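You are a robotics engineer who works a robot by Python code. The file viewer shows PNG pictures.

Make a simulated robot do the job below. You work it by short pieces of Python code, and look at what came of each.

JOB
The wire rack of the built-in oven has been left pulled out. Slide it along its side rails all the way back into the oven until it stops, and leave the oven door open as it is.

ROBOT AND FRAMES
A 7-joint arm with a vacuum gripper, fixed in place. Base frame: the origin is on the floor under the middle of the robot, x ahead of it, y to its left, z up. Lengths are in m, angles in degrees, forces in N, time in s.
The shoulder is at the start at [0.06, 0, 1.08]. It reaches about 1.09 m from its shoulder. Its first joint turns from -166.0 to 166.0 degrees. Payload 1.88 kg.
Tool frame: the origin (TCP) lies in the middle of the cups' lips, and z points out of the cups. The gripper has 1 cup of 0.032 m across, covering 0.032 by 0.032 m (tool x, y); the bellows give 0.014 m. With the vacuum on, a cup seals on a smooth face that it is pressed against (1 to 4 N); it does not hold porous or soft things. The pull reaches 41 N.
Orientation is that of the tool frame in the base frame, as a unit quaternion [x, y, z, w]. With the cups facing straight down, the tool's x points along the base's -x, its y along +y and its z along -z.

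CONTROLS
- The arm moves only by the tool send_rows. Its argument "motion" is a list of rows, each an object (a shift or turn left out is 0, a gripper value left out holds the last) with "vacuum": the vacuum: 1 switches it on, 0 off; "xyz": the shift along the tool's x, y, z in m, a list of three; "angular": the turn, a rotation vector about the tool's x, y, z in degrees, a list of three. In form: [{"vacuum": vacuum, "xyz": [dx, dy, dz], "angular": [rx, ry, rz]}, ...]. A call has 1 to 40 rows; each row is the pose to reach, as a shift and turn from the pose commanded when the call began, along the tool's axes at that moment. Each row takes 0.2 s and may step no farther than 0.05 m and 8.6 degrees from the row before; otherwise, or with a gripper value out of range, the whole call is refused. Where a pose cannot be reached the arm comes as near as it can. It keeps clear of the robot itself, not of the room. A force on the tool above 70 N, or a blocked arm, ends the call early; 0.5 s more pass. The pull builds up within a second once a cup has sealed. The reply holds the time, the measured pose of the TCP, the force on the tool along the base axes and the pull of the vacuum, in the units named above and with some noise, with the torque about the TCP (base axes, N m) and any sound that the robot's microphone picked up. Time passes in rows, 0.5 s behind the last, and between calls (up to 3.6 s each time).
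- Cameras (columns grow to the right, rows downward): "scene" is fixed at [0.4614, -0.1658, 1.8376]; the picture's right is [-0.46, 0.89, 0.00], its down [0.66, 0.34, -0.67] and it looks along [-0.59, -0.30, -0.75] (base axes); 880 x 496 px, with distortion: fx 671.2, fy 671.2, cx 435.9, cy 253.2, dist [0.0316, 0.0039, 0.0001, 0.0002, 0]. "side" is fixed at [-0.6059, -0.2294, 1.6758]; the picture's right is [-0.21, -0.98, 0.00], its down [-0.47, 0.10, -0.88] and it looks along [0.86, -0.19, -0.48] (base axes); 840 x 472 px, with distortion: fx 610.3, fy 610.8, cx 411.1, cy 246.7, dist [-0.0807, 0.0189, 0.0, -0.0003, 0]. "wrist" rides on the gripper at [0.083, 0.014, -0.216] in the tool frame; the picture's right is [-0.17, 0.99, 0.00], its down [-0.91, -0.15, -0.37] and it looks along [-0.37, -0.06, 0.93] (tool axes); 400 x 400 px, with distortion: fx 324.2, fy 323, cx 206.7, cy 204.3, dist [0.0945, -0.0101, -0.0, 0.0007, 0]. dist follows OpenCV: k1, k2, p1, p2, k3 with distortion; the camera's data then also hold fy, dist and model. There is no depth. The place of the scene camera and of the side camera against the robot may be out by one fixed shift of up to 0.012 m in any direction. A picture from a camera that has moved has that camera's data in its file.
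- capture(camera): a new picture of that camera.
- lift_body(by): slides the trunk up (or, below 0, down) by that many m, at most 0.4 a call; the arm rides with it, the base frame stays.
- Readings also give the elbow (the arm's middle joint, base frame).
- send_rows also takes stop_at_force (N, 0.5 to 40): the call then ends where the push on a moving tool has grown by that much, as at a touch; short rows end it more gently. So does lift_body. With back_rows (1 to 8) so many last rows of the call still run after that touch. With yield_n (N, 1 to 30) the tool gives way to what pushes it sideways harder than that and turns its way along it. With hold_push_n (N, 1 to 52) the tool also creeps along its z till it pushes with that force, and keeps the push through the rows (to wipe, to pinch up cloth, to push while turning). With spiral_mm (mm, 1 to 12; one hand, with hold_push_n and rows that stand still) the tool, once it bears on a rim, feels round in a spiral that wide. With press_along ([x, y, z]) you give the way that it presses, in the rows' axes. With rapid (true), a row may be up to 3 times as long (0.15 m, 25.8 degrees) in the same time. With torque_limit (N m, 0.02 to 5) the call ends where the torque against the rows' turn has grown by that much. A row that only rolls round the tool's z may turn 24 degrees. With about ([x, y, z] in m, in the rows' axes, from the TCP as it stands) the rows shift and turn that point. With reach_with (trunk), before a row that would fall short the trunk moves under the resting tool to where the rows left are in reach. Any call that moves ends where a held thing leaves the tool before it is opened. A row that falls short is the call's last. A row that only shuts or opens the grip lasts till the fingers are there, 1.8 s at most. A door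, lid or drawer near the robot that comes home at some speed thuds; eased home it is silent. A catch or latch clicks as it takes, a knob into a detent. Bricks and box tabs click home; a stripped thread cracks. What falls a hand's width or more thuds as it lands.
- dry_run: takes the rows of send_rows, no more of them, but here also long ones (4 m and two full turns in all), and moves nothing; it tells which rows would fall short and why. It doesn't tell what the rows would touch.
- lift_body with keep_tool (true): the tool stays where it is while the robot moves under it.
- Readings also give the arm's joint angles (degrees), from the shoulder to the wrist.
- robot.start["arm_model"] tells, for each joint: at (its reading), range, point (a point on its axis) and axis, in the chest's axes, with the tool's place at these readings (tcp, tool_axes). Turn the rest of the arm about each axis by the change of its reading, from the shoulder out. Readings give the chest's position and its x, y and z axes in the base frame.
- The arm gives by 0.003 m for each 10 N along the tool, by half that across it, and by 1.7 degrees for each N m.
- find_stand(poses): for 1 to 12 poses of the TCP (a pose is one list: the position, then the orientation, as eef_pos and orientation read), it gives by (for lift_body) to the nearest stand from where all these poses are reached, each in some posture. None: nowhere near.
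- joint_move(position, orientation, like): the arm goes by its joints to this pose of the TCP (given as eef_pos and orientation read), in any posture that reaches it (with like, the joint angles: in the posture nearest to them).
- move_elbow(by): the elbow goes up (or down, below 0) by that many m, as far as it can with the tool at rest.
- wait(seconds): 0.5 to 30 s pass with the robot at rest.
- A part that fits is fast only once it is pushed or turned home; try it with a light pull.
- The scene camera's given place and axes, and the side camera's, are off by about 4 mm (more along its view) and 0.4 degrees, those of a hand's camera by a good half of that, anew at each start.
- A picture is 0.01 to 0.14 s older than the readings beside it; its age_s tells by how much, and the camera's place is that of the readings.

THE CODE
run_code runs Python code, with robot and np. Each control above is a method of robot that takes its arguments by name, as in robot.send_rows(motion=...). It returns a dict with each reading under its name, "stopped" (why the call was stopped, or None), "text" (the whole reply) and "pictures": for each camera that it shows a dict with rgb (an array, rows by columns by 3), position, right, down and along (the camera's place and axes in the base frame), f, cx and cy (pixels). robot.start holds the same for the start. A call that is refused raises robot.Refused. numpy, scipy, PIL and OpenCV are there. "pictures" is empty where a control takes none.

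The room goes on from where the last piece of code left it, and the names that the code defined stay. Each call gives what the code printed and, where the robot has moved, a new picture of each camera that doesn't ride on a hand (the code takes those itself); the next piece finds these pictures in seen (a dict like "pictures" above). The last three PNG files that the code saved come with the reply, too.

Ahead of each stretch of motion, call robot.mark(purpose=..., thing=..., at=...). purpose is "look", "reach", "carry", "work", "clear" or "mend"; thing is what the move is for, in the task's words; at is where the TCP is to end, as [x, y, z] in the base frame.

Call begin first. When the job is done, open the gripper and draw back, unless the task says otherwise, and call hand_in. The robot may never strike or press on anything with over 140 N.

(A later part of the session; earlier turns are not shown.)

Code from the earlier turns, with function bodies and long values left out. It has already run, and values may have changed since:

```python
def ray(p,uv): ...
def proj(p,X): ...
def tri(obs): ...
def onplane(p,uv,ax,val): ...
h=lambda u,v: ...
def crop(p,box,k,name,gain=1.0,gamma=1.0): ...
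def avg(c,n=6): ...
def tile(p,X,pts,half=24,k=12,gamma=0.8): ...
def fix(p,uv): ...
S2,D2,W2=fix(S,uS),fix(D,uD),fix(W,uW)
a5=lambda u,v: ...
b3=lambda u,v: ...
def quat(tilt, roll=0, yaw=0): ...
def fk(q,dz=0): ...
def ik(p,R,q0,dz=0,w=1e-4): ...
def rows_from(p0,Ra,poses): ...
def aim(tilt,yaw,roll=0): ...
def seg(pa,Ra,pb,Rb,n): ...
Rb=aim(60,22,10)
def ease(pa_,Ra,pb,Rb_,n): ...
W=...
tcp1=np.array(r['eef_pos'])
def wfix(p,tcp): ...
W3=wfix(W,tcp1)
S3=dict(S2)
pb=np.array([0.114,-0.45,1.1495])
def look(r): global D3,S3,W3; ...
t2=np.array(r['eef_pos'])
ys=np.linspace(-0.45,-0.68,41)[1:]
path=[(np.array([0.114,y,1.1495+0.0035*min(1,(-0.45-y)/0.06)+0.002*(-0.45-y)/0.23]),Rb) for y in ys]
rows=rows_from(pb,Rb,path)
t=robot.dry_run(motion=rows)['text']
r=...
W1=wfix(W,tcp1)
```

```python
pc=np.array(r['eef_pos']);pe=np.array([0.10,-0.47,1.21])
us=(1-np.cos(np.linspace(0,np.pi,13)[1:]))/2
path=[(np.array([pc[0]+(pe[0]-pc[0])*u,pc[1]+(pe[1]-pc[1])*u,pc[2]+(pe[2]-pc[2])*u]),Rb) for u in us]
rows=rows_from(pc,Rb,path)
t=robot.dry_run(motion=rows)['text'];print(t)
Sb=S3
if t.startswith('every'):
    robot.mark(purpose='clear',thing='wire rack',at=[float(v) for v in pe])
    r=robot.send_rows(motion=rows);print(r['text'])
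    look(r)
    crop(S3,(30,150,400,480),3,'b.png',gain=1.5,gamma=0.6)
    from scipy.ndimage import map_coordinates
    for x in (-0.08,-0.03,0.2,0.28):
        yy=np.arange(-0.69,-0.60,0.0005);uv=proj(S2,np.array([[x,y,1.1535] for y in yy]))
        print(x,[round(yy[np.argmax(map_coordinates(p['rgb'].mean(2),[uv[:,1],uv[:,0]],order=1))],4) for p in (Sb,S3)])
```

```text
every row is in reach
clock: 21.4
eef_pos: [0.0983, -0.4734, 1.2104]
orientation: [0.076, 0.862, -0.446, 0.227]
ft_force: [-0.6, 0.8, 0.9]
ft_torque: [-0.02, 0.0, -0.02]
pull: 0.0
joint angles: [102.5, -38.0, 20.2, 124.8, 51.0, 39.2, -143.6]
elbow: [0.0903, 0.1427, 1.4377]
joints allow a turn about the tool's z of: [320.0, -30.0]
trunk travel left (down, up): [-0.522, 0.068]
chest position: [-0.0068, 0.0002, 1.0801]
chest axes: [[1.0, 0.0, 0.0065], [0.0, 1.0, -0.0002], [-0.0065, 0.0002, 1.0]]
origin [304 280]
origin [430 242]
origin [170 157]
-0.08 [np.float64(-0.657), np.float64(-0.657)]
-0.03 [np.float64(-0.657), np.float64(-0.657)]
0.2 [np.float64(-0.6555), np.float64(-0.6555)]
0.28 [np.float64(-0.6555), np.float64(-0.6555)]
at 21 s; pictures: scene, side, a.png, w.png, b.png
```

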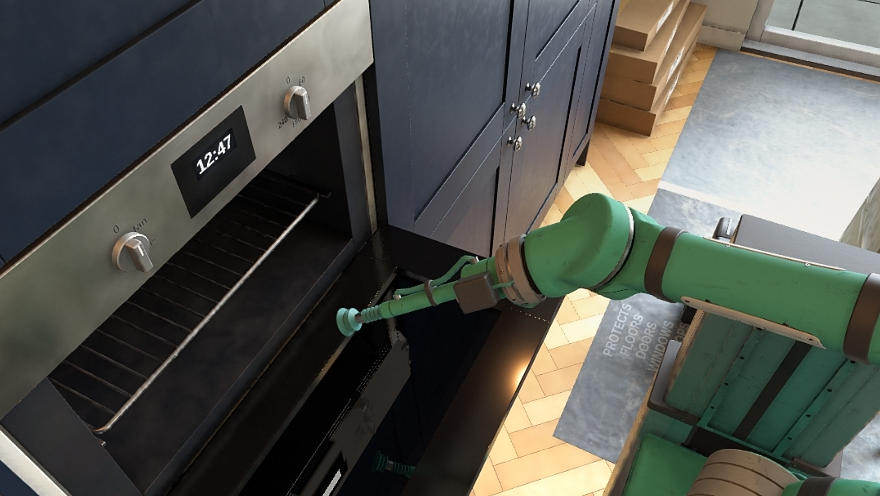

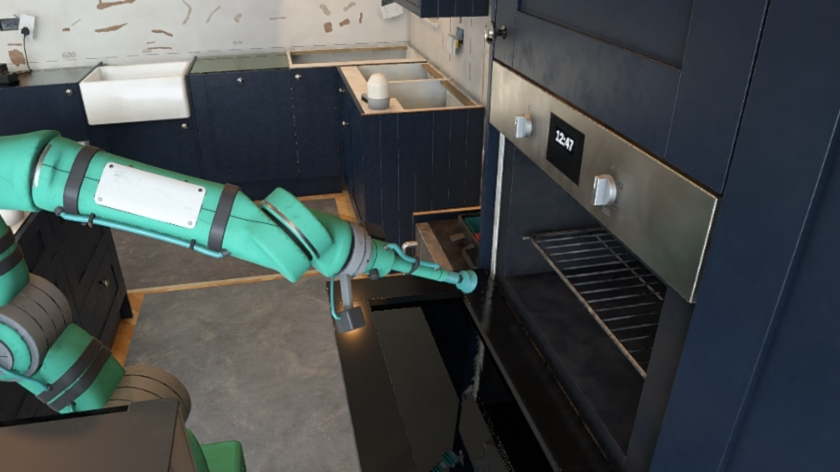

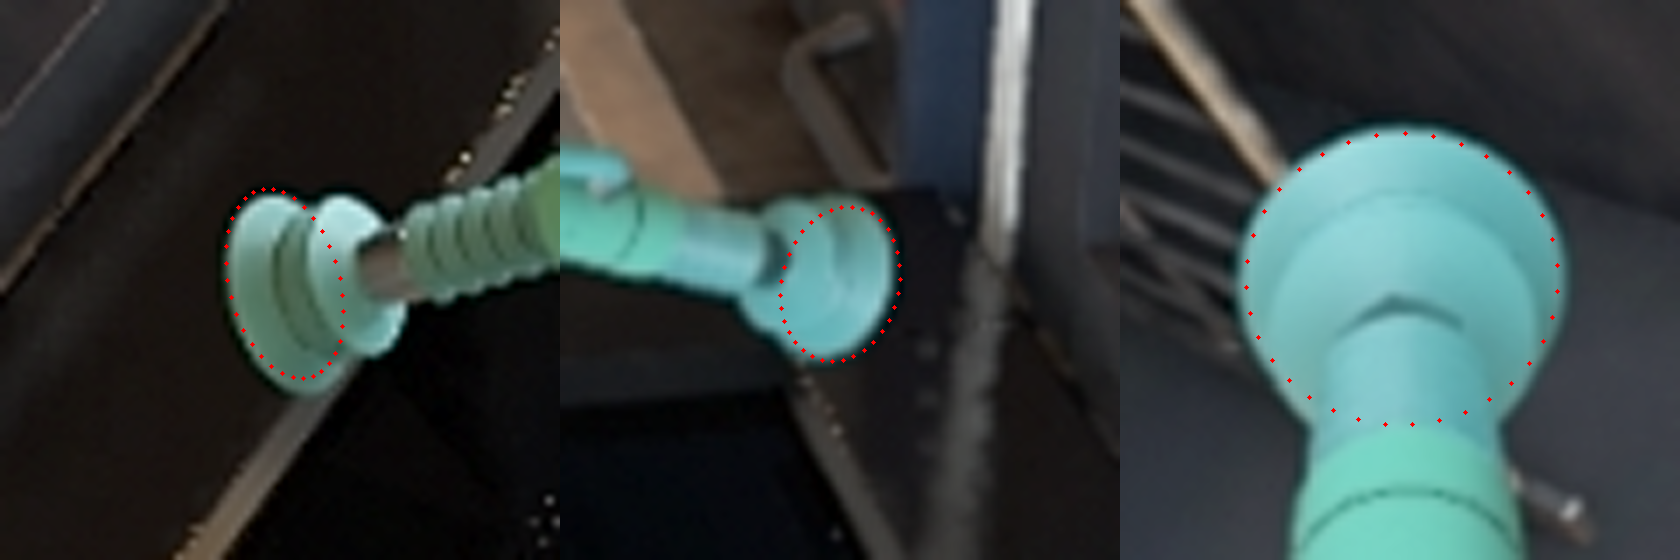

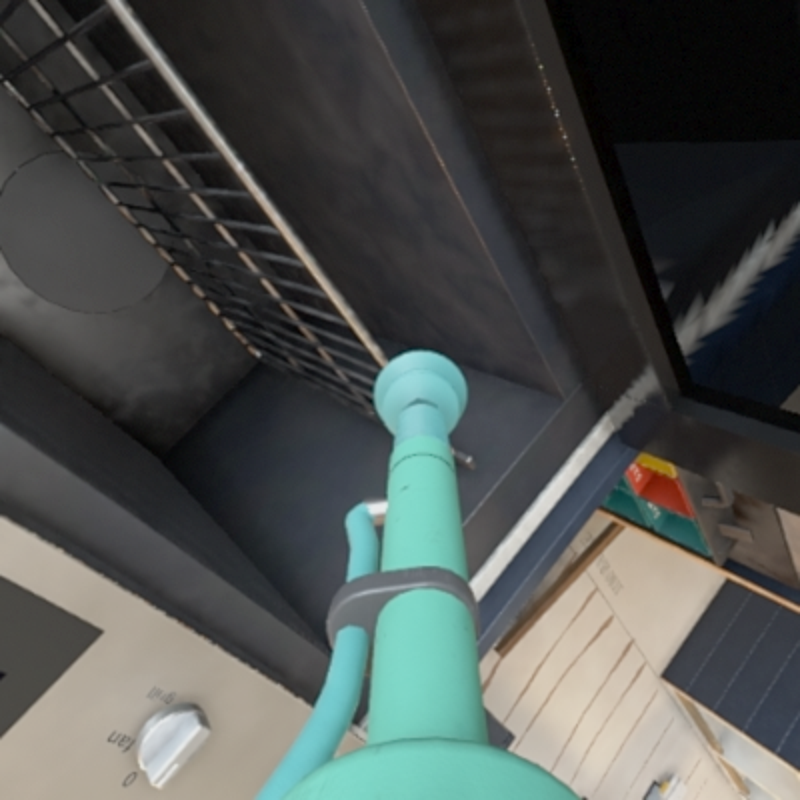

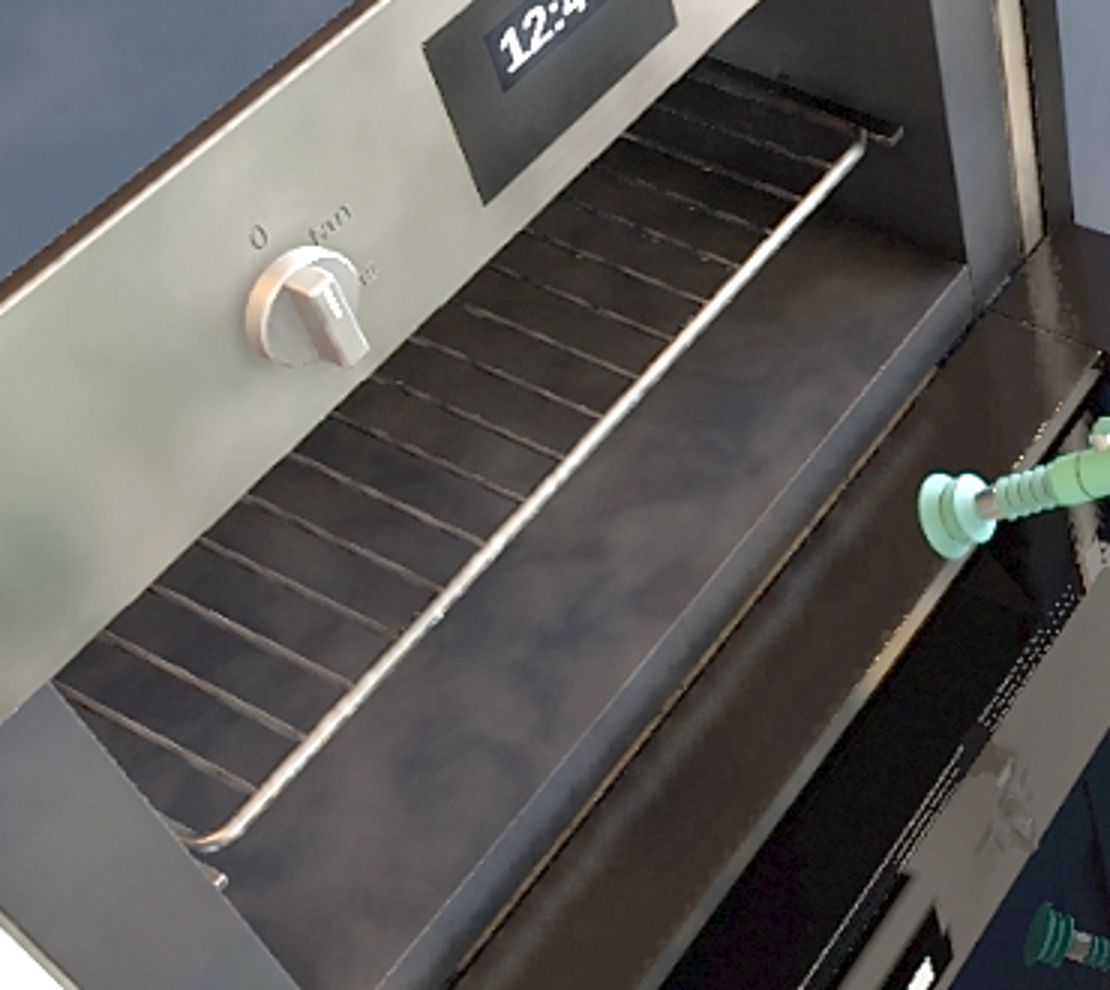

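Request:
hand_in()

```text
Handed in.
```

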